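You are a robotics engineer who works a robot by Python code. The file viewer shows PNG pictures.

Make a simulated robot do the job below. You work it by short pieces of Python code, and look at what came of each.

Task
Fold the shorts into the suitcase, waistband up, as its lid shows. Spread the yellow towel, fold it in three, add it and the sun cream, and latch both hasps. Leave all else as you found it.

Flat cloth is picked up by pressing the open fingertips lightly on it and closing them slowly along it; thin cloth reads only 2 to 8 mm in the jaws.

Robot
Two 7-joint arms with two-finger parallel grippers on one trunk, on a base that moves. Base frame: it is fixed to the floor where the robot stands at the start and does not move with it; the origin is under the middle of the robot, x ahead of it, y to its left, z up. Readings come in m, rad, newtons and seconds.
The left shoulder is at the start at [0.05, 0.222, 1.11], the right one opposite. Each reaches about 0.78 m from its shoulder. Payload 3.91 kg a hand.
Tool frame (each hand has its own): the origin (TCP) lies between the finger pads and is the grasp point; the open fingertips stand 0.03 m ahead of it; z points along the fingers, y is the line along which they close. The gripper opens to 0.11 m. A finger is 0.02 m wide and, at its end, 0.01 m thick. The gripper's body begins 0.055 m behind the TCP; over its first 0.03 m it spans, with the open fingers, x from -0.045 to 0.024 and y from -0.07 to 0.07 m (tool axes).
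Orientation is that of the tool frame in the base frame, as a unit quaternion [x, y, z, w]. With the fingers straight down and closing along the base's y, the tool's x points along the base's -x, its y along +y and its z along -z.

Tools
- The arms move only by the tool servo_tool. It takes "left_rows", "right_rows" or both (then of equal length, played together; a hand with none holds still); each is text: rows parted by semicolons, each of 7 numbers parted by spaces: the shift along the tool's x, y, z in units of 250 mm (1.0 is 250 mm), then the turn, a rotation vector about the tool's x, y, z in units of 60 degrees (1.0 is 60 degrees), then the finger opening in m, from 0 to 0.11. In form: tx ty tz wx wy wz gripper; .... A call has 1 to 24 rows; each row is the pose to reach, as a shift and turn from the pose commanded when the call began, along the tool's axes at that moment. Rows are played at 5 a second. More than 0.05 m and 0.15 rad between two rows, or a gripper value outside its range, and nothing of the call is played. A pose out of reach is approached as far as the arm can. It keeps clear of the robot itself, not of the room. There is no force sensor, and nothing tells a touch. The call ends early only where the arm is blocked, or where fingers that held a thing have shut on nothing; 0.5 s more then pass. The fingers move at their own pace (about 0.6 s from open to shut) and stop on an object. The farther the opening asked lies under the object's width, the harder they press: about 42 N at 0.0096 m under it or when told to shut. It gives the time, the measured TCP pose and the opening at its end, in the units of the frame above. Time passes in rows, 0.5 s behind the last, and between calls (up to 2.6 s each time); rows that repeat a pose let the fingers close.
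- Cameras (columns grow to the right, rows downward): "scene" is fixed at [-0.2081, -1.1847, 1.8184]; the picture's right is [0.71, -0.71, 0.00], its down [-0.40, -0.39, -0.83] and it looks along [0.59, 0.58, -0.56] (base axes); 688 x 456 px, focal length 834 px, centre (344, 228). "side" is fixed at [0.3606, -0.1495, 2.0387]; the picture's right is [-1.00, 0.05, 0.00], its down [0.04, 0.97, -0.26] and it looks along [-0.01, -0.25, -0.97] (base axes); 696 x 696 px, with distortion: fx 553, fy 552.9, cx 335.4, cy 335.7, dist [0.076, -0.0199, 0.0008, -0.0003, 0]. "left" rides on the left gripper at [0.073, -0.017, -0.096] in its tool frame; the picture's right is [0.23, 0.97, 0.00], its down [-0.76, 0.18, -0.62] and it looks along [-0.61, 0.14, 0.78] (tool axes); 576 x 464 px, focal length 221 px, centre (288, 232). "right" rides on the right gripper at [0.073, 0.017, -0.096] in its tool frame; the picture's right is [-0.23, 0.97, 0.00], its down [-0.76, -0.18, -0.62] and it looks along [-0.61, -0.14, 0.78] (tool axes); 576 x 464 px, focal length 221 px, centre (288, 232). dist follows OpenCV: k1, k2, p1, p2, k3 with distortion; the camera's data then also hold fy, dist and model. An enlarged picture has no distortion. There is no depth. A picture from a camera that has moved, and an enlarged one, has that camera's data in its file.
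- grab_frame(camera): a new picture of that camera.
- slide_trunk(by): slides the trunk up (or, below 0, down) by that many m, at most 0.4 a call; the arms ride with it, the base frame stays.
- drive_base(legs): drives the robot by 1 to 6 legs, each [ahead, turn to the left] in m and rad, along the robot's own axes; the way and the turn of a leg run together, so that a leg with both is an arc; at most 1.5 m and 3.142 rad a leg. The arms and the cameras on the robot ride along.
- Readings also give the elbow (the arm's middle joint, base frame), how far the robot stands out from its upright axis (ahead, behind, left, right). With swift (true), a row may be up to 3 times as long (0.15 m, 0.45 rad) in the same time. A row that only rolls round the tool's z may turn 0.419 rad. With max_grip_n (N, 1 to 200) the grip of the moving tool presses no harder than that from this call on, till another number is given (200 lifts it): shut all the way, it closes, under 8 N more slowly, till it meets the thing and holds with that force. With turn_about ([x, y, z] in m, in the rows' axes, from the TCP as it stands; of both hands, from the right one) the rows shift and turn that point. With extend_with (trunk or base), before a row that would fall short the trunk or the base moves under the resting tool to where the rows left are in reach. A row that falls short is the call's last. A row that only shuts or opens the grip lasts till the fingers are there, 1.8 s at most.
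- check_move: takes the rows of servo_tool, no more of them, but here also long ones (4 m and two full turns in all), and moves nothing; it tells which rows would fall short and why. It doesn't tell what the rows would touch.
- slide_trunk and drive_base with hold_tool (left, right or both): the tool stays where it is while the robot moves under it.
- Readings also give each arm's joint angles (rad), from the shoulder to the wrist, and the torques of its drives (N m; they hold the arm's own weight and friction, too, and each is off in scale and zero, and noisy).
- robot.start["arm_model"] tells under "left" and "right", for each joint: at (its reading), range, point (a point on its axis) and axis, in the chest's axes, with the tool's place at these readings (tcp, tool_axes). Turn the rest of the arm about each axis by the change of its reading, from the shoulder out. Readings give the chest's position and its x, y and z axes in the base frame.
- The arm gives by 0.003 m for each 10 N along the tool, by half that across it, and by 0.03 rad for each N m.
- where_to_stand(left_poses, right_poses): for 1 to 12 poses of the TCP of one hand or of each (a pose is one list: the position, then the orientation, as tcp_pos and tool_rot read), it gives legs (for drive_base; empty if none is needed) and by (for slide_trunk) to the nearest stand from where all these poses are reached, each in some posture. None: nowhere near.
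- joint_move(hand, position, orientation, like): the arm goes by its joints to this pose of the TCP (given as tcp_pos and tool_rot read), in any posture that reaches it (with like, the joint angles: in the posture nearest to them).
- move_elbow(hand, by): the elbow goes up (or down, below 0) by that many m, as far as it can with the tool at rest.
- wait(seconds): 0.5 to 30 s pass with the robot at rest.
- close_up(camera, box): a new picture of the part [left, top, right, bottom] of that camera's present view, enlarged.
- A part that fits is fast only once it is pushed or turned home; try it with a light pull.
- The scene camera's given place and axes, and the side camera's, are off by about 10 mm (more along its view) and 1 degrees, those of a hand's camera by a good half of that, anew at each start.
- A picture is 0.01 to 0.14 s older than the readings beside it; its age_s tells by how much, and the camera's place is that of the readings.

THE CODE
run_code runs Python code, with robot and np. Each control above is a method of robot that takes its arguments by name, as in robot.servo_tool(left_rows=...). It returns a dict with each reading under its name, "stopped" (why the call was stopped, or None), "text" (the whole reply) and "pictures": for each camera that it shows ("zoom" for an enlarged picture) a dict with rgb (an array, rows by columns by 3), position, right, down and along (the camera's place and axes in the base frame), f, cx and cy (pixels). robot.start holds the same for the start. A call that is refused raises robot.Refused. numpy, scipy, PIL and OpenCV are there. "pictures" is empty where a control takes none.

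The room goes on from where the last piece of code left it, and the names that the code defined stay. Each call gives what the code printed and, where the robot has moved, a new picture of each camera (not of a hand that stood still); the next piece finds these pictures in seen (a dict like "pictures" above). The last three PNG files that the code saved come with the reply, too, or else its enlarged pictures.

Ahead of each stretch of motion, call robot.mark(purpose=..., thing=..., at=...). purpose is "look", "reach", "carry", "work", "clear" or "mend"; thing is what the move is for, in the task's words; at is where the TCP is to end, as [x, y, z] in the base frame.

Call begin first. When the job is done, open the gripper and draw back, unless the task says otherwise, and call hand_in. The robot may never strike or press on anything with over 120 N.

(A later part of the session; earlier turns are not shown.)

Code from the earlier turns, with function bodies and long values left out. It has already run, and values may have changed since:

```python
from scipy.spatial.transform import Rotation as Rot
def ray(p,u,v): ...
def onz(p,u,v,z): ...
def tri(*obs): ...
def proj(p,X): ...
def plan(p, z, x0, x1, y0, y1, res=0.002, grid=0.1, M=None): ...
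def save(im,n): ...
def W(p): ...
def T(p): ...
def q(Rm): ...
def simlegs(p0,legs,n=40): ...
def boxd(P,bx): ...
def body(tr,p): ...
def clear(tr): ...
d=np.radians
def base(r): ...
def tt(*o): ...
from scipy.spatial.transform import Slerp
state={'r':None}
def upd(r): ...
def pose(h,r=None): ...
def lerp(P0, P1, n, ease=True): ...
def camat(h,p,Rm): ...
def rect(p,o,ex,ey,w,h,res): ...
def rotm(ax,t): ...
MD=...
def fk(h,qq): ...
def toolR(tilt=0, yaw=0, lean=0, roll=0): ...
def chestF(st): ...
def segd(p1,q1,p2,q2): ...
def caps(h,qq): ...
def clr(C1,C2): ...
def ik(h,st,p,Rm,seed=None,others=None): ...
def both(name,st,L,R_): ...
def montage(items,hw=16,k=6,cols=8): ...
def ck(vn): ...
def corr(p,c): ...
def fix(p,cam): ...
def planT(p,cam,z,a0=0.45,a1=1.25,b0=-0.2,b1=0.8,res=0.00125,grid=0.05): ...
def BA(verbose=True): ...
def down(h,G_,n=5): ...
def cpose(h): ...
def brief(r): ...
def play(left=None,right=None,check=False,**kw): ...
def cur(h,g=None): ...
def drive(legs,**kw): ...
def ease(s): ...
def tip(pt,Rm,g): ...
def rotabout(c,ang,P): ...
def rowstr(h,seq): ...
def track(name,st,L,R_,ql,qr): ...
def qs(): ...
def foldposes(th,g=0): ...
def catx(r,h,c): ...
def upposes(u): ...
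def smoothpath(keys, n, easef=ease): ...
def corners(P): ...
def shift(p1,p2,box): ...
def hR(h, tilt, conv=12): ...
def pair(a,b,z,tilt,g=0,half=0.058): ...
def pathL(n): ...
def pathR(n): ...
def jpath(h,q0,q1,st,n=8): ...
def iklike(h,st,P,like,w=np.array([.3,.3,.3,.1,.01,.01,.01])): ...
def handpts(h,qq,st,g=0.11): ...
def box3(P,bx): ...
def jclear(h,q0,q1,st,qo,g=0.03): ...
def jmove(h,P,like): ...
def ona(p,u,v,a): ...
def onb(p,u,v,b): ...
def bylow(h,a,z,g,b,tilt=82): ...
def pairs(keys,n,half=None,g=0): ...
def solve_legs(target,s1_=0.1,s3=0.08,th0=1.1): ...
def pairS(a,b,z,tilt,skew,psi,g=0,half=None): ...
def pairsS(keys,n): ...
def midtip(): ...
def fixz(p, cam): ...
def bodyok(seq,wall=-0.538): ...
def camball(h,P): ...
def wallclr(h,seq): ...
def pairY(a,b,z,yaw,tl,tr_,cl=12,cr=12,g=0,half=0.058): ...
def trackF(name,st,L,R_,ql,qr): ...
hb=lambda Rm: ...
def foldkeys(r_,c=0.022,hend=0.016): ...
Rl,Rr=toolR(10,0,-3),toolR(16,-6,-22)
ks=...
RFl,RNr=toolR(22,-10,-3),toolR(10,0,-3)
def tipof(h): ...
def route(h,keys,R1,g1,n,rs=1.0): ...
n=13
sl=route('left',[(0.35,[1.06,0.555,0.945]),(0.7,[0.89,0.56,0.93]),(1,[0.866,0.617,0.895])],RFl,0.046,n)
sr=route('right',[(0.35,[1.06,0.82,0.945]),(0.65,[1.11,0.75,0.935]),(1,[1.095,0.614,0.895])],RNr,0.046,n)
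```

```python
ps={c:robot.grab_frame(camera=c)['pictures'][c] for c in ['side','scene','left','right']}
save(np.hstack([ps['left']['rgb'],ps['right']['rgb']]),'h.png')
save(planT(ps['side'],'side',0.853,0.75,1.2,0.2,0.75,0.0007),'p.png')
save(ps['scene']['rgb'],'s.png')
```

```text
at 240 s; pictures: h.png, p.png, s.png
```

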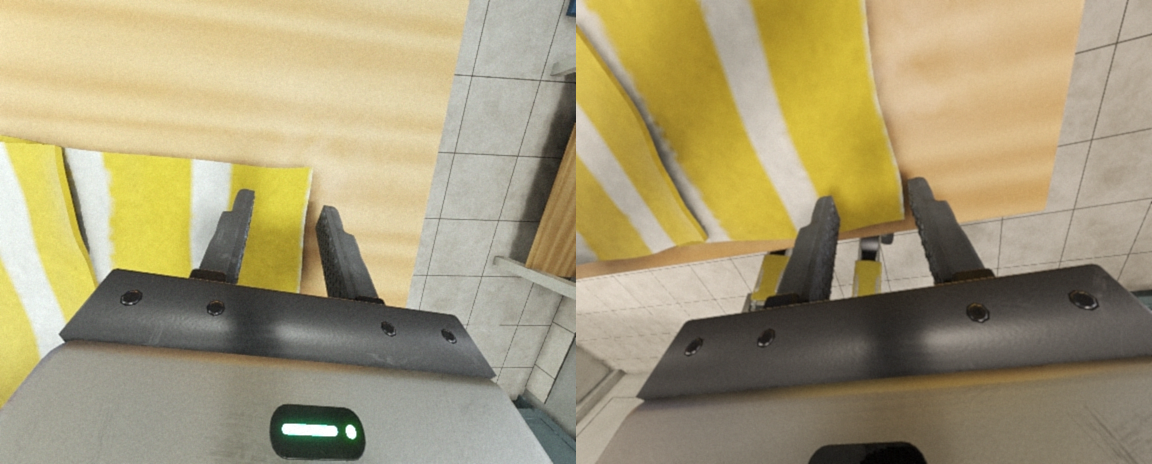

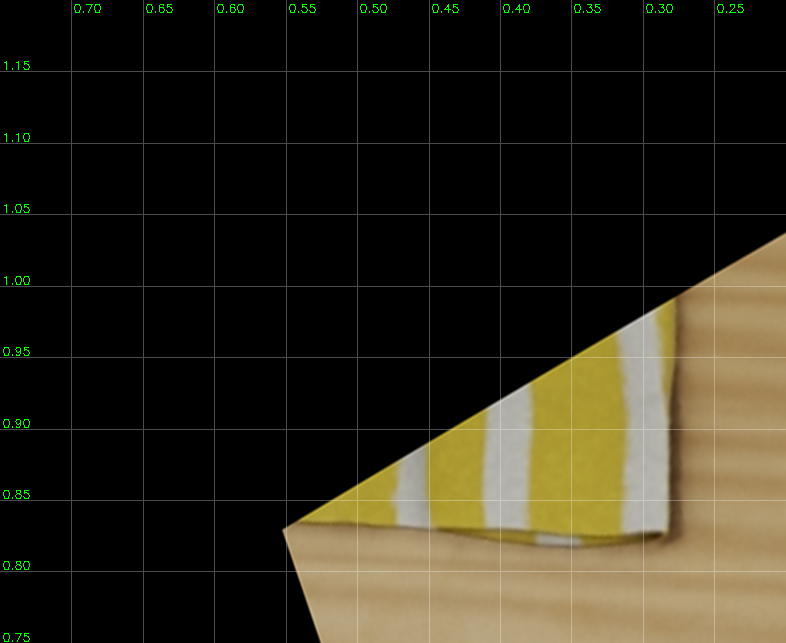

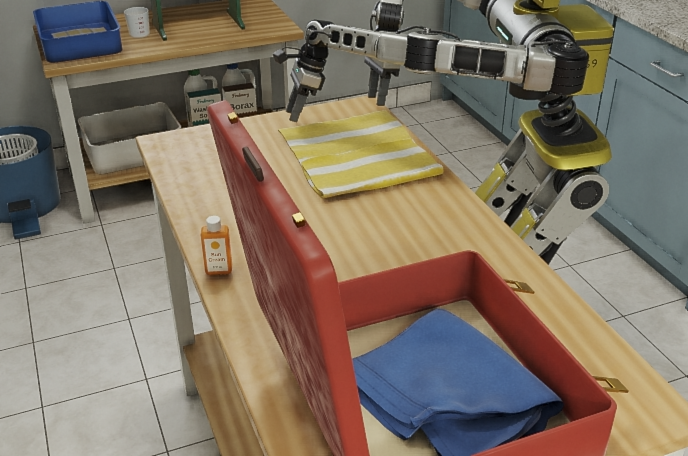

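```python
L=fix(ps['left'],'left');Rr=fix(ps['right'],'right')
for u,v in[(311,168),(306,200),(303,250),(300,290),(63,148),(78,220),(95,280)]: print('L',T(onz(L,u,v,0.852)).round(4))
for u,v in[(288,0),(300,110),(323,185),(327,218),(0,30),(90,150),(128,240)]: print('R',T(onz(Rr,u,v,0.852)).round(4))
a=planT(ps['left'],'left',0.852,0.78,1.18,0.22,0.72,0.0008);b=planT(ps['right'],'right',0.852,0.78,1.18,0.22,0.72,0.0008)
save(np.hstack([a,b]),'p.png')
print(qs())
```

```text
L [0.8375 0.6382 0.852 ]
L [0.8642 0.6355 0.852 ]
L [0.9103 0.6353 0.852 ]
L [0.9516 0.6346 0.852 ]
L [0.8292 0.4432 0.852 ]
L [0.8866 0.4424 0.852 ]
L [0.9428 0.4455 0.852 ]
R [0.9935 0.6278 0.852 ]
R [1.0482 0.6238 0.852 ]
R [1.1033 0.6315 0.852 ]
R [1.1327 0.6306 0.852 ]
R [0.9614 0.4442 0.852 ]
R [1.0388 0.4546 0.852 ]
R [1.1215 0.4357 0.852 ]
(array([ 1.621, -0.332, -1.808,  0.552,  1.464, -1.3  , -2.157]), array([ 1.845,  0.805, -1.876,  2.171,  1.532, -1.257, -2.012]))
at 240 s; pictures: p.png
```

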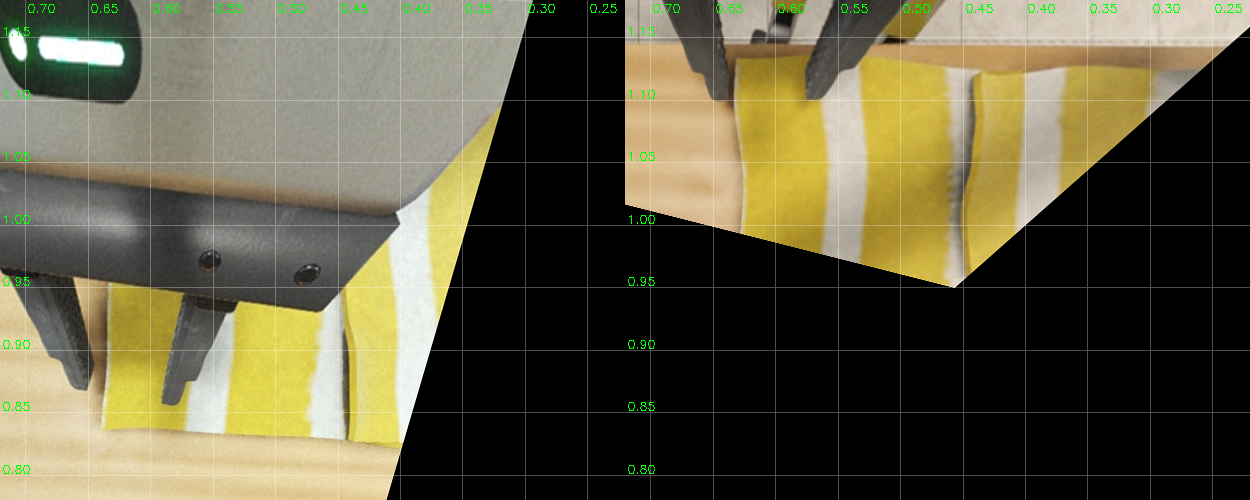

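```python
cL=np.array([0.867,0.6175,0.8526]);cR=np.array([1.097,0.6135,0.8507])
sl=down('left',tip(cL,RFl,0.046))[1:];sr=down('right',tip(cR,RNr,0.046))[1:]
for s in np.linspace(0,1,7)[1:]:
    g=0.046*(1-s)
    sl.append(tip(cL+[0,-0.019*s,0],RFl,g));sr.append(tip(cR+[0,-0.019*s,0],RNr,g))
sl.append(sl[-1]);sr.append(sr[-1])
if play(sl,sr,check=True):
    robot.mark(purpose='reach',thing='yellow towel',at=list(W(sl[-1][0])))
    r=play(sl,sr)
```

```text
every row is in reach
t 241.9 stopped: None | base [1.4369 0.3891 2.8954] chest z 1.111
  left [0.8787 0.5998 0.8839] z [-0.38   0.016 -0.925] x [-0.908  0.184  0.377] w 0.0048 q [1.566, -0.246, -1.838, 0.691, 1.407, -1.243, -2.075] elbow [1.082 0.344 1.104]
  right [1.102  0.5971 0.8835] z [-0.18  -0.044 -0.983] x [-0.984  0.011  0.18 ] w 0.0089 q [1.763, 0.73, -1.937, 2.169, 1.396, -1.187, -1.906] elbow [1.26  0.854 1.149]
at 242 s; pictures: scene, right, left, side
```

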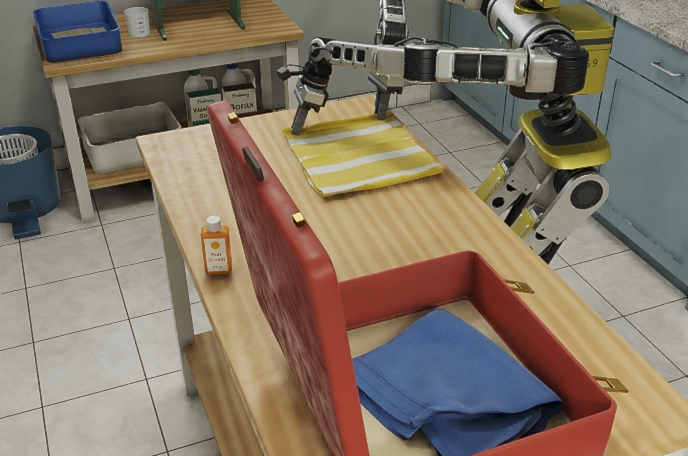

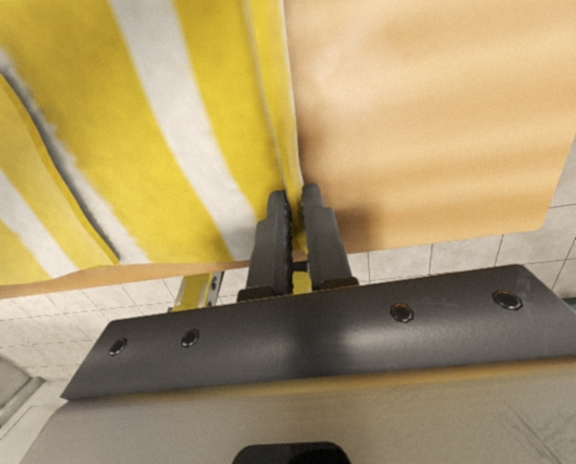

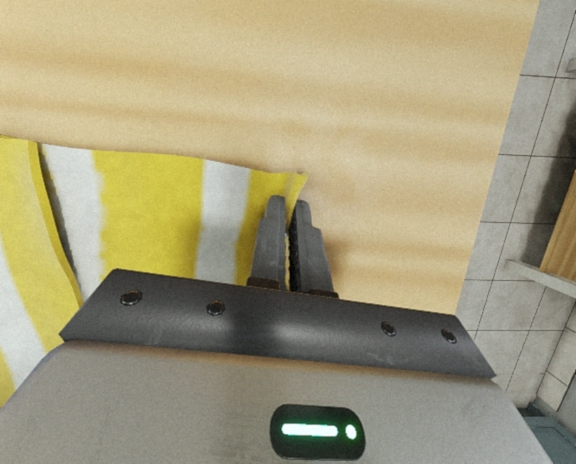

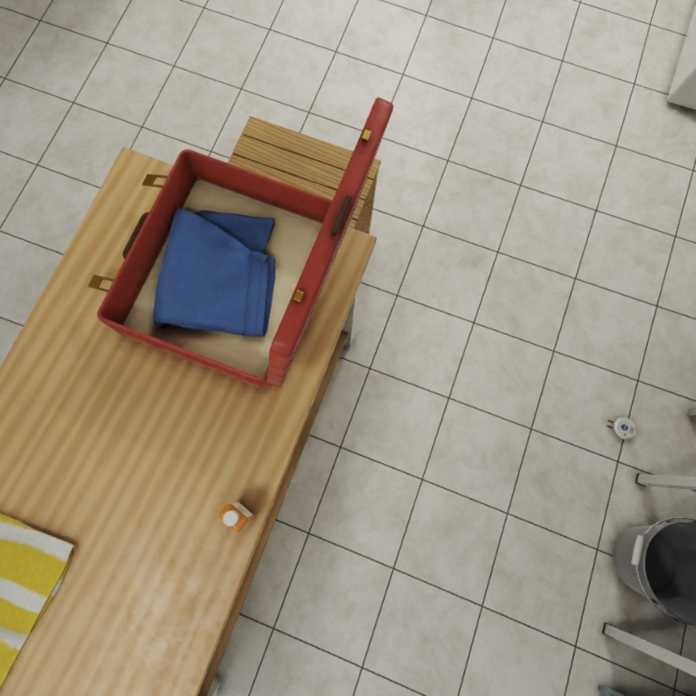

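```python
f2=0.461
def arc2(h,a,b0,z0,tilt,yaw,l0,l1,bend,n=18,hend=0.021):
    r_=b0-f2
    o=smoothpath(foldkeys(r_,hend=hend),n);out=[]
    for v in o:
        s=v[2]
        b=f2-v[0]
        b+= s*(bend-(f2-(r_-0.004)))
        out.append(tip([a,b,z0+v[1]],toolR(tilt,yaw,l0+(l1-l0)*s),0))
    return out
sl=arc2('left',0.866,0.5985,0.8555,22,-10,-3,22,0.329)
sr=arc2('right',1.095,0.5945,0.8535,10,0,-3,3,0.329)
for P,Q in zip(sl,sr): print((P[0]+0.03*P[1][:,2]).round(3),(Q[0]+0.03*Q[1][:,2]).round(3))
play(sl,sr,check=True)
```

```text
[0.866 0.594 0.867] [1.095 0.59  0.865]
[0.866 0.587 0.881] [1.095 0.583 0.878]
[0.866 0.578 0.896] [1.095 0.574 0.893]
[0.866 0.566 0.912] [1.095 0.563 0.909]
[0.866 0.552 0.93 ] [1.095 0.549 0.926]
[0.866 0.538 0.951] [1.095 0.535 0.946]
[0.866 0.521 0.967] [1.095 0.518 0.962]
[0.866 0.498 0.977] [1.095 0.495 0.971]
[0.866 0.471 0.983] [1.095 0.469 0.977]
[0.866 0.445 0.982] [1.095 0.443 0.976]
[0.866 0.419 0.975] [1.095 0.418 0.97 ]
[0.866 0.397 0.965] [1.095 0.396 0.961]
[0.866 0.381 0.949] [1.095 0.381 0.945]
[0.866 0.368 0.929] [1.095 0.368 0.926]
[0.866 0.356 0.913] [1.095 0.356 0.91 ]
[0.866 0.346 0.898] [1.095 0.346 0.895]
[0.866 0.337 0.886] [1.095 0.337 0.884]
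[0.866 0.329 0.876] [1.095 0.329 0.874]
every row is in reach
at 242 s; pictures: scene, side
```

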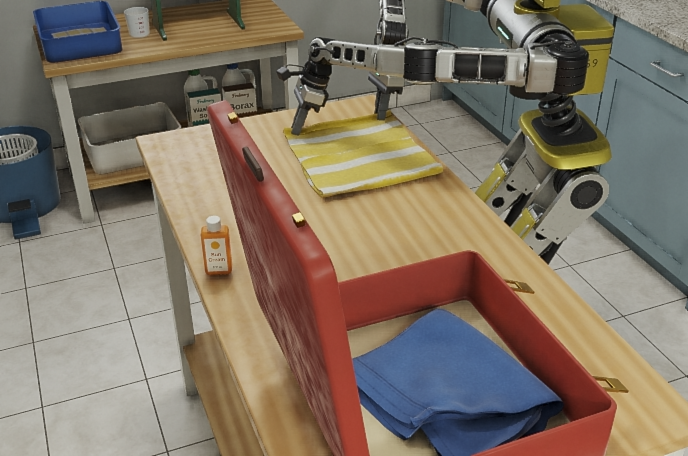

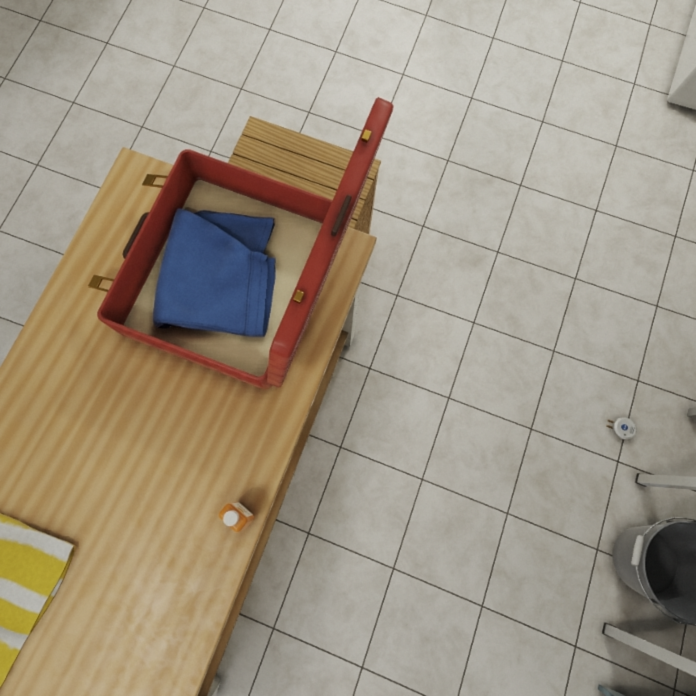

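```python
st=tuple(base(state['r']))+(1.111,)
ql,qr=qs()
for i in(3,8,12,17): ql,qr=trackF(str(i),st,sl[i],sr[i],ql,qr)
ql,qr=trackF('brush',st,tip([0.866,0.286,0.868],toolR(22,-10,22),0.026),tip([1.095,0.286,0.868],toolR(10,0,3),0.026),ql,qr)
```

```text
3 err 0.000 0.000 arms 0.043 [ 1.45 -0.02 -1.32  1.02  1.   -1.51 -2.07] [ 1.64  0.65 -1.59  2.15  1.47 -1.47 -1.88]
8 err 0.000 0.000 arms 0.054 [ 1.36  0.31 -1.    1.45  1.02 -1.7  -2.11] [ 1.64  0.28 -1.35  1.99  1.55 -1.75 -1.69]
12 err 0.000 0.000 arms 0.064 [ 1.18  0.64 -0.9   1.7   1.13 -1.57 -2.17] [ 1.68 -0.02 -1.49  1.8   1.52 -1.65 -1.57]
17 err 0.000 0.000 arms 0.072 [ 0.93  0.84 -0.85  1.75  1.18 -1.3  -2.29] [ 1.38 -0.22 -1.49  1.63  1.21 -1.75 -1.59]
brush err 0.000 0.000 arms 0.072 [ 0.84  0.94 -0.77  1.76  1.23 -1.27 -2.39] [ 1.34 -0.36 -1.49  1.47  1.16 -1.75 -1.62]
at 242 s; pictures: none, as the robot has not moved
```

```python
robot.mark(purpose='work',thing='yellow towel',at=list(W(sl[-1][0])))
r=play(sl,sr)
```

```text
t 246.1 stopped: None | base [1.4369 0.3891 2.8954] chest z 1.1102
  left [0.8751 0.3169 0.9023] z [-0.309  0.408 -0.859] x [-0.937  0.025  0.349] w 0.004 q [1.609, 0.956, -1.768, 1.742, 1.499, -0.871, -2.194] elbow [1.098 0.008 1.114]
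  right [1.1002 0.3273 0.903 ] z [-0.174  0.048 -0.984] x [-0.985 -0.005  0.174] w 0.0044 q [1.836, -0.262, -1.831, 1.627, 1.639, -1.292, -1.515] elbow [1.153 0.591 1.179]
at 246 s; pictures: scene, right, left, side
```

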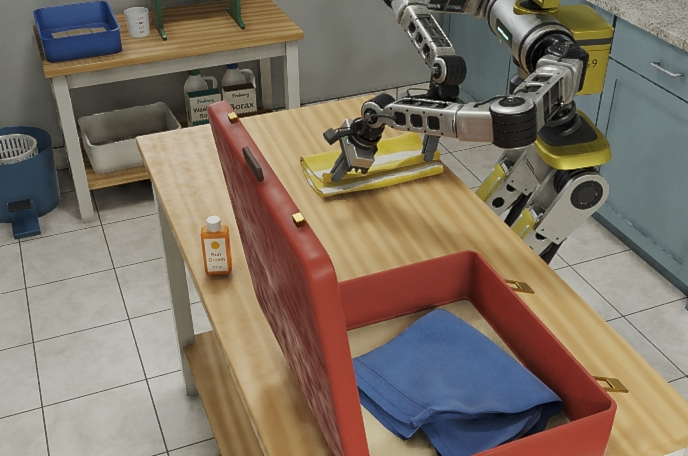

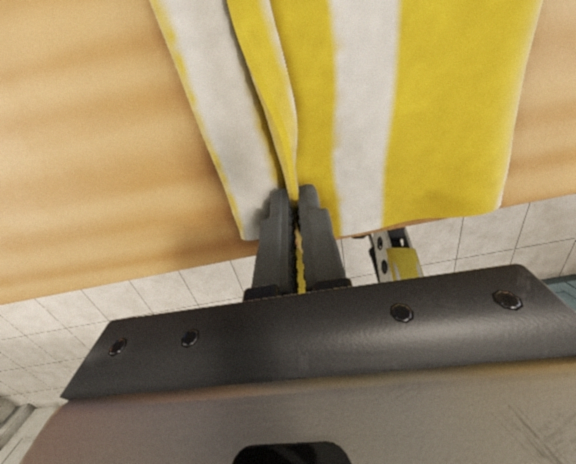

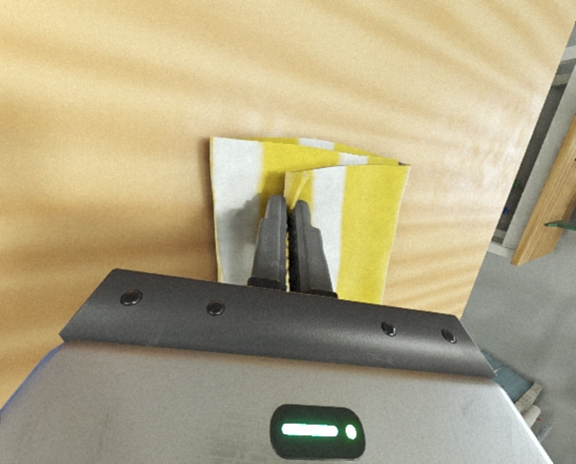

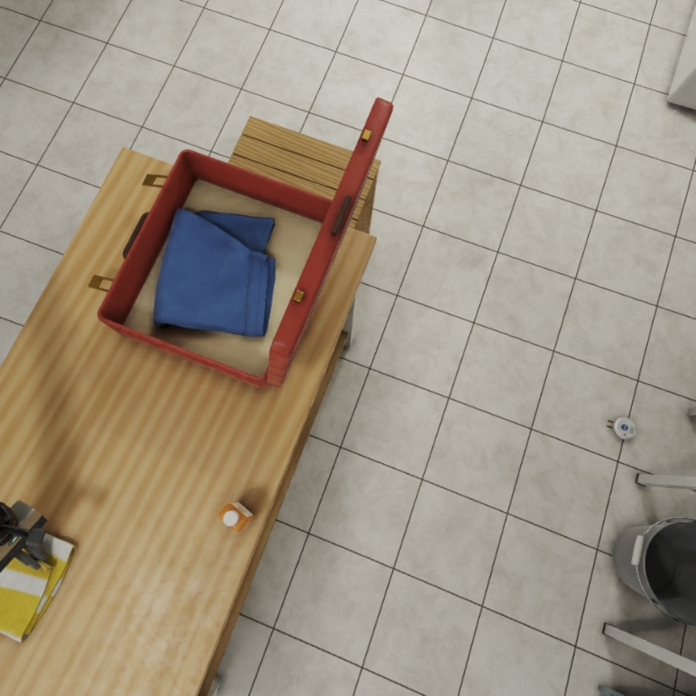

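```python
L=fix(seen['left'],'left');Rr=fix(seen['right'],'right')
print('L fold2',tt((L,410,166),(fix(seen['side'],'side'),22,640)))
for u,v in[(410,166),(395,230),(383,295),(211,138),(217,280)]: print('L',T(onz(L,u,v,0.860)).round(4))
for u,v in[(541,0),(520,100),(501,208),(152,0),(243,238)]: print('R',T(onz(Rr,u,v,0.860)).round(4))
save(planT(seen['side'],'side',0.86,0.75,1.1,0.2,0.55,0.0006),'p.png')
z=robot.close_up(camera='scene',box=[280,100,460,220])['pictures']['zoom'];save(z['rgb'],'z.png')
```

```text
L fold2 (array([0.8327, 0.4569, 0.8687]), [0.0014, 0.0014])
L [0.8343 0.4706 0.86  ]
L [0.9006 0.4698 0.86  ]
L [0.9848 0.4748 0.86  ]
L [0.8222 0.285  0.86  ]
L [0.9181 0.2831 0.86  ]
R [1.0278 0.4625 0.86  ]
R [1.0703 0.4638 0.86  ]
R [1.1389 0.4684 0.86  ]
R [0.9874 0.282  0.86  ]
R [1.1206 0.2828 0.86  ]
at 246 s; pictures: p.png, z.png
```

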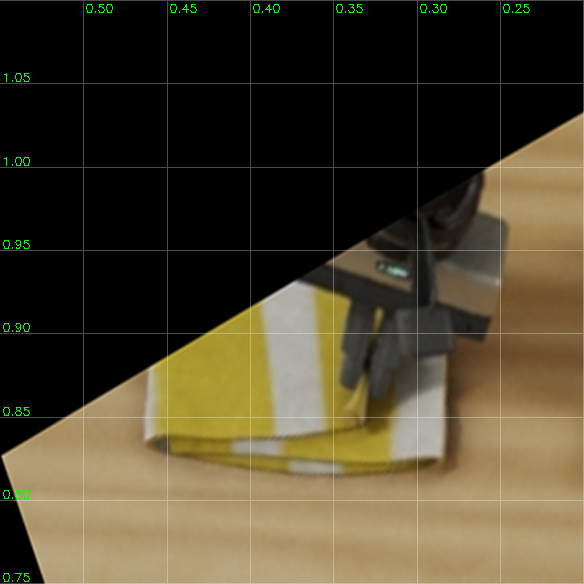

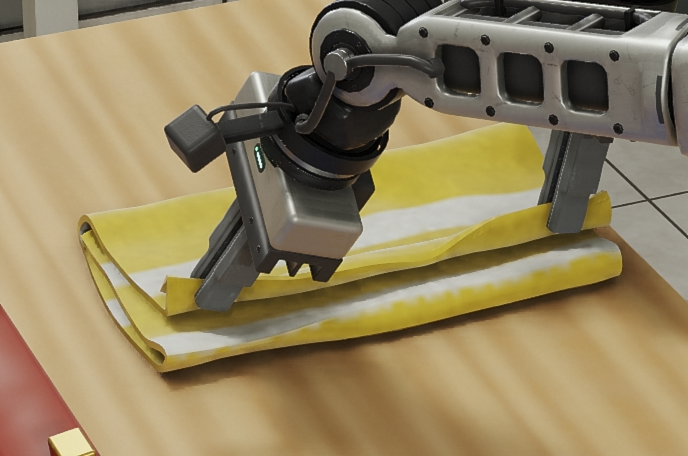

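```python
print(MD['left']['rng'].round(2).tolist())
def tr2(name,st,L,R_,ql,qr):
    for k in range(2):
        ql,el=ik('left',st,L[0],L[1],seed=ql,others=caps('right',qr) if k else None);qr,er=ik('right',st,R_[0],R_[1],seed=qr,others=caps('left',ql))
    print(name,'err %.3f %.3f'%(el,er),'arms %.3f'%clr(caps('left',ql),caps('right',qr)),ql.round(2),qr.round(2));return ql,qr
b0=base(state['r'])
for hd in(166,185,200,215):
    st=(b0[0],b0[1],d(hd),1.11);ql,qr=qs()
    for ln,tl,tr_ in((-10,5,15),(-20,5,15),(-10,3,5),(-20,3,5)):
        tr2(f'{hd} {ln} {tl} {tr_}',st,tip([1.085,0.43,0.855],toolR(tl,0,ln),0.05),tip([0.88,0.43,0.855],toolR(tr_,0,ln),0.05),ql,qr)
```

```text
[[-1.15, 2.97], [-0.4, 2.57], [-2.57, 2.57], [0.03, 2.51], [-2.86, 2.86], [-2.01, 2.01], [-3.0, 3.0]]
166 -10 5 15 err 0.000 0.000 arms 0.017 [ 1.25  0.29 -1.38  1.93  1.27 -1.95 -1.33] [ 1.55 -0.03 -1.72  1.03  1.55 -1.13 -2.28]
166 -20 5 15 err 0.000 0.000 arms 0.013 [ 1.37  0.18 -1.53  1.79  1.39 -1.98 -1.31] [ 1.62  0.05 -1.86  1.1   1.82 -0.91 -2.35]
166 -10 3 5 err 0.000 0.000 arms 0.009 [ 1.3   0.3  -1.43  1.91  1.34 -1.89 -1.33] [ 1.58 -0.18 -1.79  0.7   1.84 -1.26 -2.54]
166 -20 3 5 err 0.000 0.000 arms 0.007 [ 1.36  0.19 -1.52  1.77  1.41 -1.98 -1.32] [ 1.62 -0.09 -1.93  0.79  2.14 -1.1  -2.63]
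185 -10 5 15 err 0.000 0.000 arms 0.025 [ 1.38 -0.07 -1.53  1.63  1.3  -1.82 -1.56] [ 1.56  0.51 -1.71  1.5   1.41 -1.16 -1.99]
185 -20 5 15 err 0.000 0.000 arms 0.025 [ 1.35 -0.2  -1.54  1.48  1.26 -1.98 -1.59] [ 1.32  0.6  -1.39  1.55  1.32 -1.17 -2.07]
185 -10 3 5 err 0.000 0.000 arms 0.049 [ 1.37 -0.08 -1.51  1.6   1.32 -1.83 -1.58] [ 1.51  0.44 -1.6   1.3   1.56 -1.31 -2.19]
185 -20 3 5 err 0.000 0.000 arms 0.048 [ 1.35 -0.2  -1.53  1.46  1.29 -1.98 -1.61] [ 1.36  0.53 -1.39  1.35  1.53 -1.27 -2.26]
200 -10 5 15 err 0.000 0.000 arms 0.025 [ 1.24 -0.37 -1.44  1.39  1.09 -1.9  -1.82] [ 1.37  0.93 -1.46  1.8   1.25 -1.3  -1.88]
200 -20 5 15 err 0.034 0.000 arms 0.039 [ 1.37 -0.37 -1.57  1.4   1.22 -1.86 -1.77] [ 1.24  1.03 -1.33  1.83  1.29 -1.15 -1.94]
200 -10 3 5 err 0.000 0.000 arms 0.049 [ 1.32 -0.37 -1.49  1.36  1.21 -1.84 -1.81] [ 1.57  0.88 -1.69  1.63  1.56 -1.25 -2.04]
200 -20 3 5 err 0.036 0.000 arms 0.062 [ 1.38 -0.37 -1.57  1.38  1.26 -1.85 -1.78] [ 1.52  0.98 -1.66  1.66  1.64 -1.1  -2.12]
215 -10 5 15 err 0.076 0.000 arms 0.066 [ 1.37 -0.37 -1.57  1.52  1.23 -1.59 -1.9 ] [ 1.45  1.37 -1.59  2.03  1.27 -1.22 -1.8 ]
215 -20 5 15 err 0.112 0.000 arms 0.081 [ 1.33 -0.37 -1.57  1.55  1.14 -1.69 -1.9 ] [ 0.86  1.47 -1.02  2.05  1.31 -1.05 -1.88]
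215 -10 3 5 err 0.079 0.000 arms 0.082 [ 1.38 -0.37 -1.57  1.5   1.27 -1.58 -1.91] [ 1.31  1.32 -1.4   1.88  1.47 -1.32 -1.97]
215 -20 3 5 err 0.115 0.000 arms 0.094 [ 1.34 -0.37 -1.57  1.54  1.18 -1.69 -1.9 ] [ 0.87  1.41 -0.97  1.89  1.54 -1.18 -2.08]
at 246 s; pictures: none, as the robot has not moved
```

```python
def brush(h,a,Rm,n=5):
    t0=tipof(h);out=[]
    for s,g,zz in zip([0.12,0.4,0.72,1.0],[0.014,0.022,0.026,0.026],[0.8745,0.8735,0.873,0.874]):
        out.append(tip([a,t0[1]-0.043*s,zz+(0.0015 if h=='left' else 0)],Rm,g))
    return out
def route2(P0,keys,R1,g1,n,r0=0.0,r1=1.0):
    sl_=Slerp([0,1],Rot.from_matrix([P0[1],R1]));pts=smoothpath([(0,P0[0]+0.03*P0[1][:,2])]+keys,n);out=[]
    for i,p in enumerate(pts):
        s=float(np.clip(((i+1)/n-r0)/(r1-r0),0,1));out.append(tip(p,sl_(ease(s)).as_matrix(),P0[2]+(g1-P0[2])*s))
    return out
bl=brush('left',0.866,toolR(22,-10,22));br=brush('right',1.095,toolR(10,0,3))
RN=toolR(3,0,-9);RF=toolR(6,0,-9)
n=16
gl=route2(bl[-1],[(0.14,[0.868,0.272,0.92]),(0.42,[0.97,0.255,0.945]),(0.72,[1.075,0.31,0.94]),(1,[1.085,0.40,0.915])],RN,0.062,n,0.15,1)
gr=route2(br[-1],[(0.12,[1.095,0.284,0.915]),(0.4,[1.07,0.42,0.95]),(0.7,[0.96,0.485,0.945]),(1,[0.885,0.455,0.915])],RF,0.062,n,0.15,1)
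sl=bl+gl;sr=br+gr
st=tuple(base(state['r']))+(1.11,);ql,qr=qs()
for i in range(3,len(sl),2): ql,qr=tr2(str(i),st,sl[i],sr[i],ql,qr)
print(max(np.linalg.norm(s[i+1][0]-s[i][0]) for s in(sl,sr) for i in range(len(s)-1)))
play(sl,sr,check=True)
```

```text
3 err 0.000 0.000 arms 0.072 [ 1.33  1.08 -1.42  1.76  1.45 -1.   -2.31] [ 1.32 -0.37 -1.45  1.47  1.13 -1.8  -1.63]
5 err 0.000 0.000 arms 0.073 [ 1.1   1.05 -1.01  1.78  1.39 -1.22 -2.35] [ 1.51 -0.37 -1.49  1.46  1.33 -1.72 -1.59]
7 err 0.000 0.000 arms 0.071 [ 1.    1.01 -0.78  1.82  1.34 -1.43 -2.34] [ 1.39 -0.32 -1.31  1.55  1.2  -1.9  -1.64]
9 err 0.000 0.000 arms 0.082 [ 0.95  1.07 -0.69  2.04  1.36 -1.59 -2.17] [ 1.42 -0.02 -1.26  1.77  1.31 -1.9  -1.7 ]
11 err 0.000 0.000 arms 0.065 [ 1.    1.09 -0.73  2.25  1.4  -1.73 -1.95] [ 1.38  0.14 -1.18  1.75  1.29 -1.89 -1.89]
13 err 0.000 0.000 arms 0.085 [ 1.16  0.92 -0.91  2.39  1.44 -1.89 -1.61] [ 1.33  0.13 -1.07  1.5   1.19 -1.87 -2.17]
15 err 0.000 0.000 arms 0.093 [ 1.28  0.71 -1.08  2.31  1.47 -1.98 -1.42] [ 1.32  0.04 -0.99  1.25  1.1  -1.84 -2.35]
17 err 0.000 0.000 arms 0.064 [ 1.36  0.53 -1.23  2.16  1.49 -1.98 -1.33] [ 1.3  -0.08 -0.9   1.03  0.98 -1.8  -2.49]
19 err 0.000 0.000 arms 0.052 [ 1.39  0.4  -1.31  2.02  1.49 -1.98 -1.31] [ 1.39 -0.12 -1.05  0.85  1.13 -1.66 -2.51]
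0.04837035383672547
every row is in reach
at 246 s; pictures: scene, side
```

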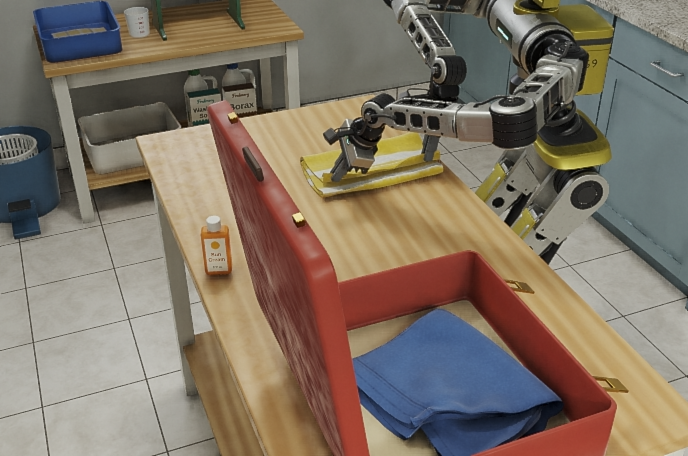

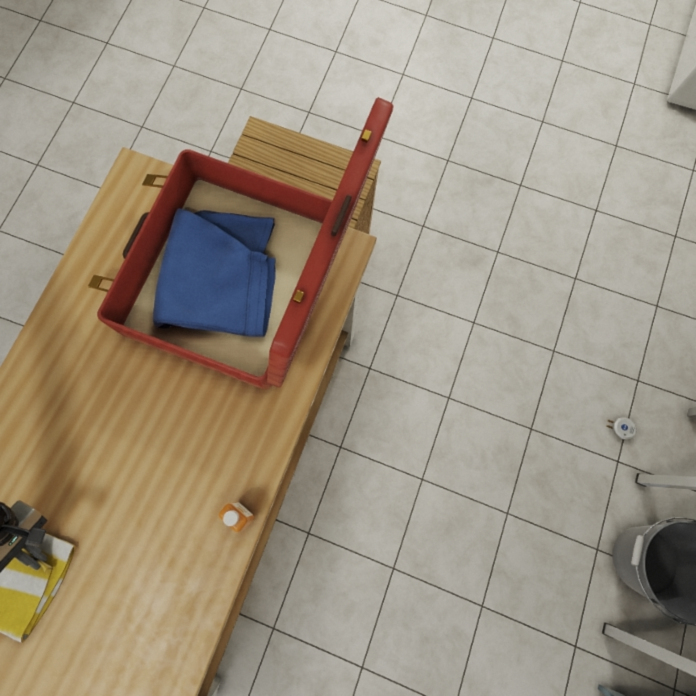

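```python
robot.mark(purpose='clear',thing='yellow towel',at=list(W(sl[6][0])))
r=play(sl[:7],sr[:7])
z=robot.close_up(camera='scene',box=[280,100,460,220])['pictures']['zoom'];save(z['rgb'],'z.png')
```

```text
t 248.0 stopped: None | base [1.4369 0.3891 2.8954] chest z 1.1111
  left [0.8768 0.2603 0.9465] z [-0.305  0.391 -0.868] x [-0.94   0.023  0.34 ] w 0.026 q [1.672, 1.112, -1.696, 1.773, 1.614, -1.007, -2.339] elbow [ 1.129 -0.027  1.124]
  right [1.0991 0.2837 0.9475] z [-0.174  0.054 -0.983] x [-0.985 -0.006  0.174] w 0.0264 q [1.888, -0.384, -1.723, 1.449, 1.724, -1.398, -1.574] elbow [1.161 0.555 1.192]
at 248 s; pictures: scene, right, left, side, z.png
```

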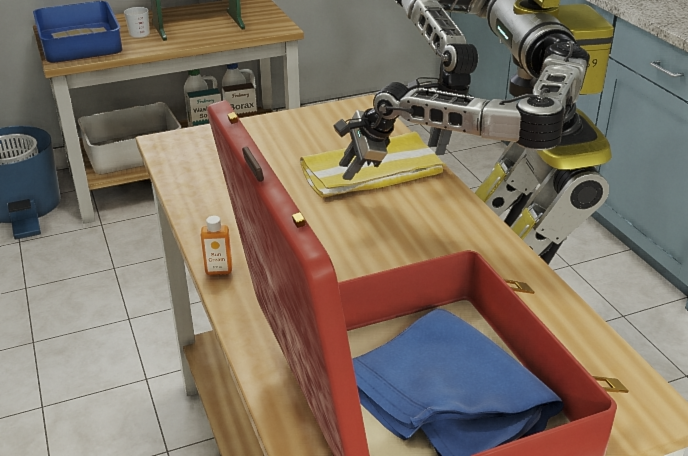

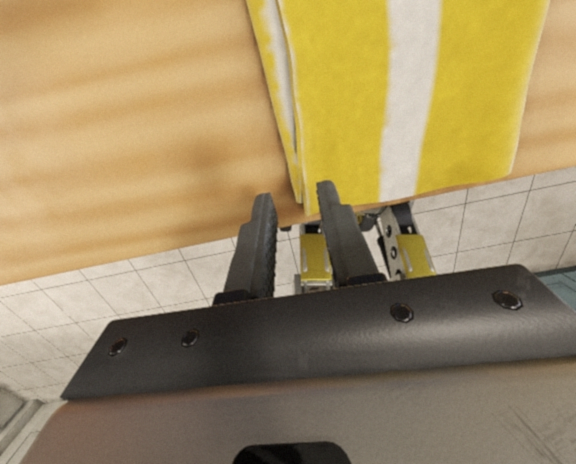

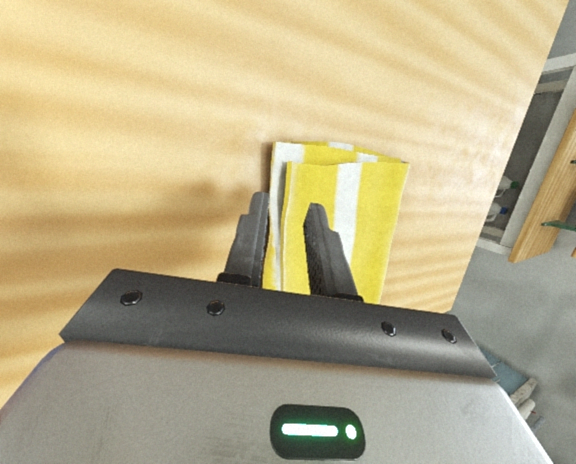

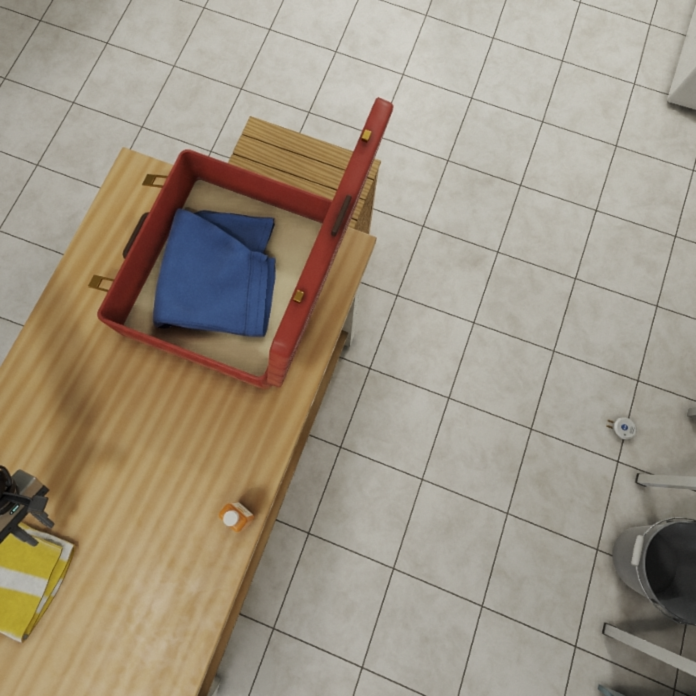

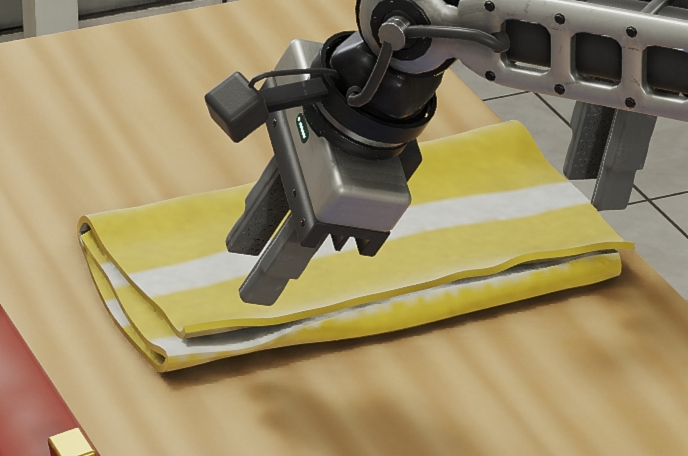

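```python
robot.mark(purpose='reach',thing='yellow towel',at=list(W(sl[-1][0])))
r=play(sl[7:],sr[7:])
if r['stopped'] is None:
    cl,cr=cur('left'),cur('right')
    r=drive([[0,d(186)-base(r)[2]]],hold_tool='both')
```

```text
t 251.2 stopped: None | base [1.4369 0.3891 2.8954] chest z 1.1102
  left [1.087  0.4046 0.9446] z [-0.052 -0.157 -0.986] x [-0.999  0.007  0.051] w 0.0627 q [1.82, 0.415, -1.747, 2.028, 1.731, -1.573, -1.326] elbow [1.047 0.153 1.176]
  right [0.8881 0.4597 0.9436] z [-0.106 -0.153 -0.983] x [-0.994  0.017  0.104] w 0.0624 q [1.66, -0.061, -1.676, 0.857, 1.765, -1.367, -2.466] elbow [1.146 0.653 1.134]
t 255.0 stopped: None | base [1.4356 0.395  3.2594] chest z 1.1115
  left [1.0866 0.4042 0.9448] z [-0.051 -0.157 -0.986] x [-0.999  0.003  0.052] w 0.0627 q [1.792, 0.01, -1.709, 1.705, 1.721, -1.566, -1.587] elbow [1.122 0.149 1.174]
  right [0.8877 0.4587 0.9445] z [-0.109 -0.156 -0.982] x [-0.994  0.01   0.108] w 0.0624 q [1.737, 0.545, -1.761, 1.421, 1.726, -1.299, -2.169] elbow [1.086 0.714 1.151]
at 255 s; pictures: scene, right, left, side
```

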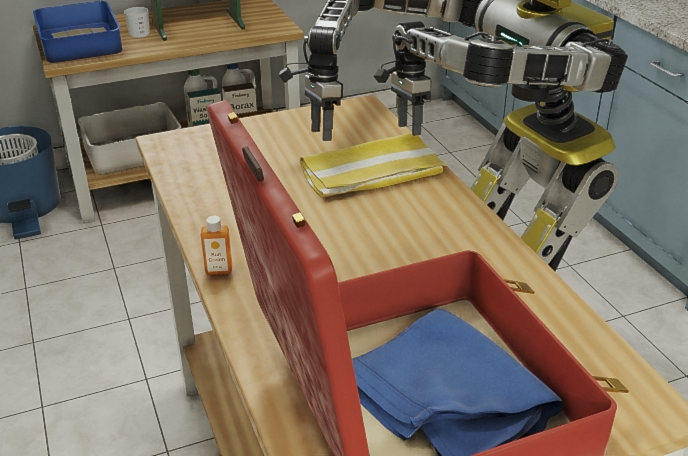

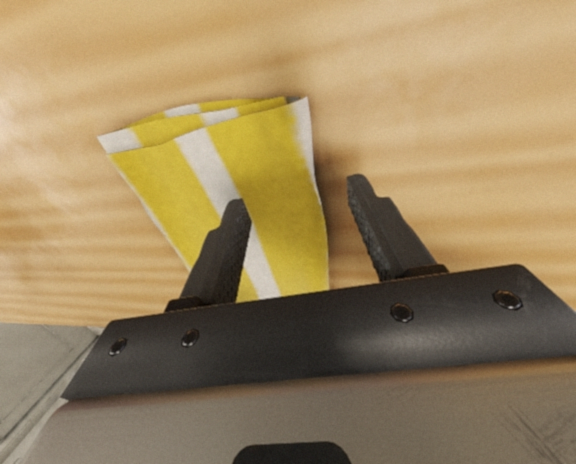

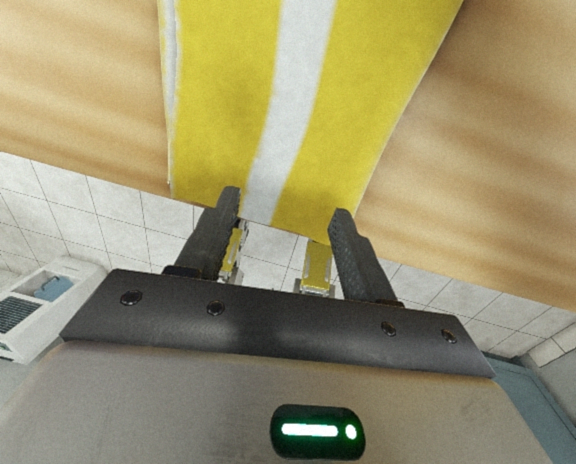

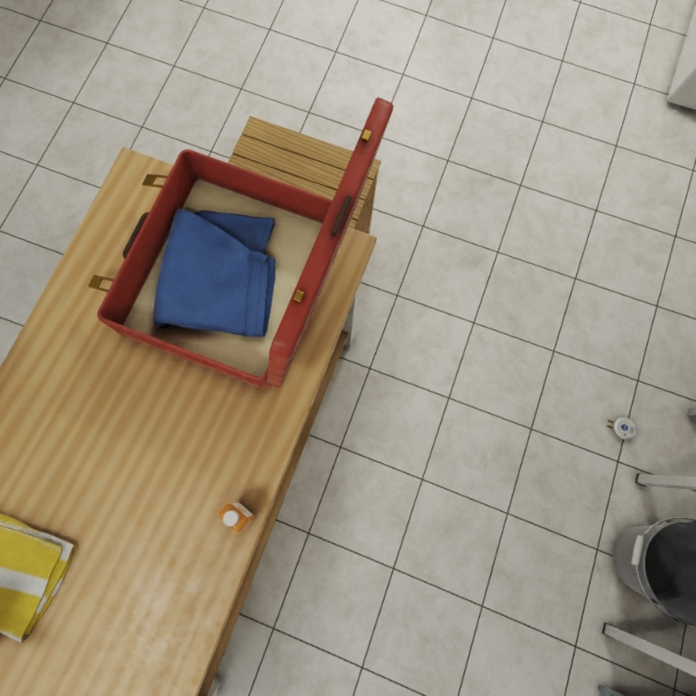

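```python
L=fix(seen['left'],'left');Rr=fix(seen['right'],'right')
for u,v in[(464,0),(420,80),(385,145),(356,205)]: print('L',T(onz(L,u,v,0.860)).round(4))
for u,v in[(307,97),(314,150),(318,190),(328,240),(329,285),(285,98)]: print('R',T(onz(Rr,u,v,0.860)).round(4))
z=robot.close_up(camera='scene',box=[285,125,375,205])['pictures']['zoom'];save(z['rgb'],'z.png')
a=planT(seen['left'],'left',0.862,0.78,1.18,0.22,0.55,0.0007);b=planT(seen['right'],'right',0.862,0.78,1.18,0.22,0.55,0.0007)
save(np.hstack([a,b]),'p.png')
```

```text
L [0.9535 0.4653 0.86  ]
L [0.9927 0.4622 0.86  ]
L [1.036  0.4593 0.86  ]
L [1.0898 0.4585 0.86  ]
R [0.8338 0.4636 0.86  ]
R [0.8698 0.463  0.86  ]
R [0.9034 0.4614 0.86  ]
R [0.9572 0.4636 0.86  ]
R [1.0209 0.4573 0.86  ]
R [0.8312 0.4483 0.86  ]
at 255 s; pictures: z.png, p.png
```

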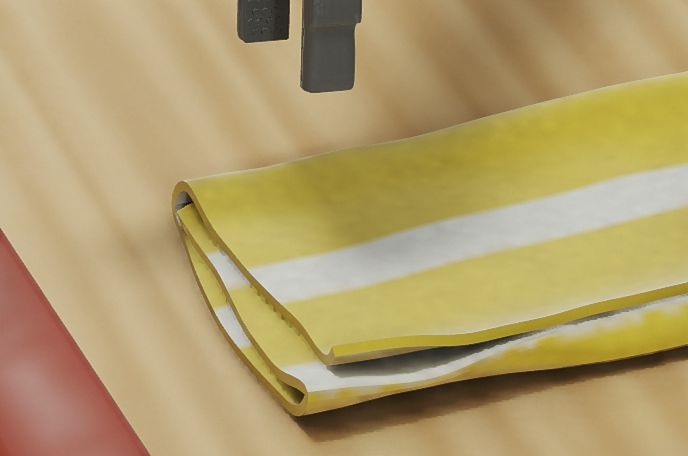

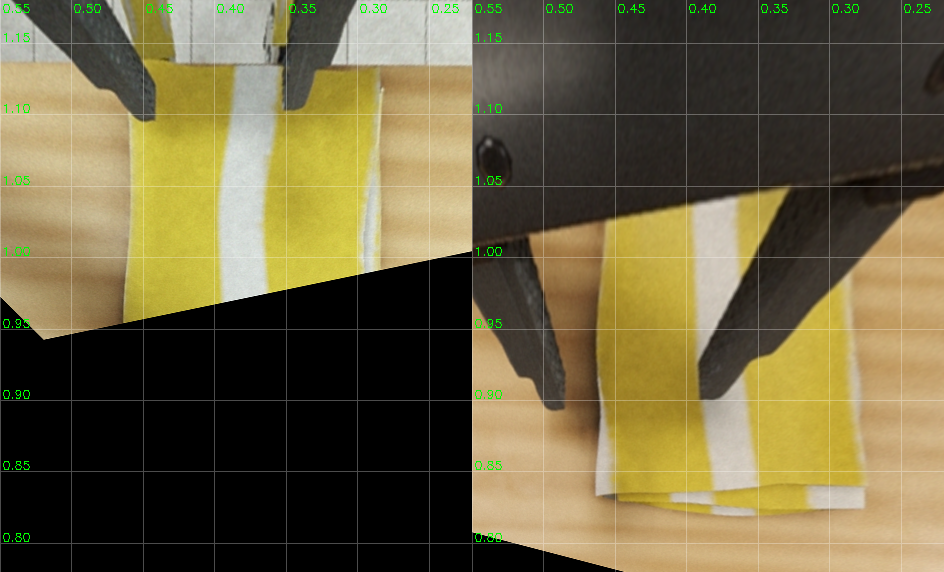

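```python
def fpose(a,bi,zi,tilt,th,g,gc=None):
    Rm=toolR(tilt,0,-th);y=Rm[:,1]
    if y[1]<0: y=-y
    return tip(np.array([a,bi,zi])+y*g/2,Rm,g if gc is None else gc)
def pinchfold(h,a,bi,zi,tilt):
    G=fpose(a,bi,zi,tilt,9,0.062);c=cur(h);out=[]
    for s,sz in zip([0.45,0.85,1,1,1],[0.2,0.5,0.78,0.94,1]):
        out.append((c[0]+(G[0]-c[0])*np.array([s,s,sz]),G[1],0.062))
    for g,th,db,gc in[(0.054,9.5,0.0005,None),(0.046,11,0.001,None),(0.038,12.7,0.0015,None),(0.030,14.7,0.002,None),(0.023,16,0.003,0.022),(0.019,16.5,0.004,0.012),(0.017,16.5,0.004,0.0),(0.017,16.5,0.004,0.0)]:
        out.append(fpose(a,bi+db,zi,tilt,th,g,gc))
    return out
sl=pinchfold('left',1.080,0.4025,0.8590,3);sr=pinchfold('right',0.884,0.4065,0.8594,6)
for P in sr: print((P[0]+0.03*P[1][:,2]).round(4),P[2])
st=tuple(base(state['r']))+(1.11,);ql,qr=qs()
for i in (4,8,12): ql,qr=tr2(str(i),st,sl[i],sr[i],ql,qr)
if play(sl,sr,check=True):
    robot.mark(purpose='reach',thing='yellow towel',at=list(W(sl[-1][0])))
    r=play(sl,sr)
    z=robot.close_up(camera='scene',box=[280,100,460,220])['pictures']['zoom'];save(z['rgb'],'z.png')
```

```text
[0.8843 0.4464 0.9029] 0.062
[0.8841 0.4397 0.8848] 0.062
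[0.884  0.4371 0.8679] 0.062
[0.884  0.4371 0.8582] 0.062
[0.884  0.4371 0.8546] 0.062
[0.884  0.4336 0.8549] 0.054
[0.884  0.4301 0.855 ] 0.046
[0.884  0.4265 0.8552] 0.038
[0.884  0.423  0.8556] 0.03
[0.884  0.4206 0.8562] 0.022
[0.884  0.4196 0.8567] 0.012
[0.884  0.4186 0.857 ] 0.0
[0.884  0.4186 0.857 ] 0.0
4 err 0.000 0.000 arms 0.038 [ 1.38 -0.09 -1.52  1.58  1.32 -1.79 -1.61] [ 1.41  0.5  -1.46  1.39  1.43 -1.39 -2.13]
8 err 0.000 0.000 arms 0.038 [ 1.28 -0.12 -1.44  1.56  1.21 -1.98 -1.65] [ 1.2   0.47 -1.12  1.4   1.25 -1.5  -2.19]
12 err 0.000 0.000 arms 0.038 [ 1.31 -0.13 -1.47  1.55  1.24 -1.98 -1.64] [ 1.09  0.42 -0.95  1.41  1.15 -1.58 -2.23]
every row is in reach
t 258.0 stopped: None | base [1.4356 0.395  3.2594] chest z 1.1145
  left [1.0814 0.4244 0.8871] z [-0.059 -0.282 -0.958] x [-0.998  0.02   0.056] w 0.0089 q [1.688, -0.164, -1.829, 1.532, 1.639, -1.585, -1.595] elbow [1.117 0.201 1.143]
  right [0.8876 0.4278 0.8891] z [-0.105 -0.29  -0.951] x [-0.995  0.032  0.1  ] w 0.0116 q [1.581, 0.524, -1.737, 1.395, 1.693, -1.11, -2.171] elbow [1.081 0.708 1.114]
at 258 s; pictures: scene, right, left, side, z.png
```

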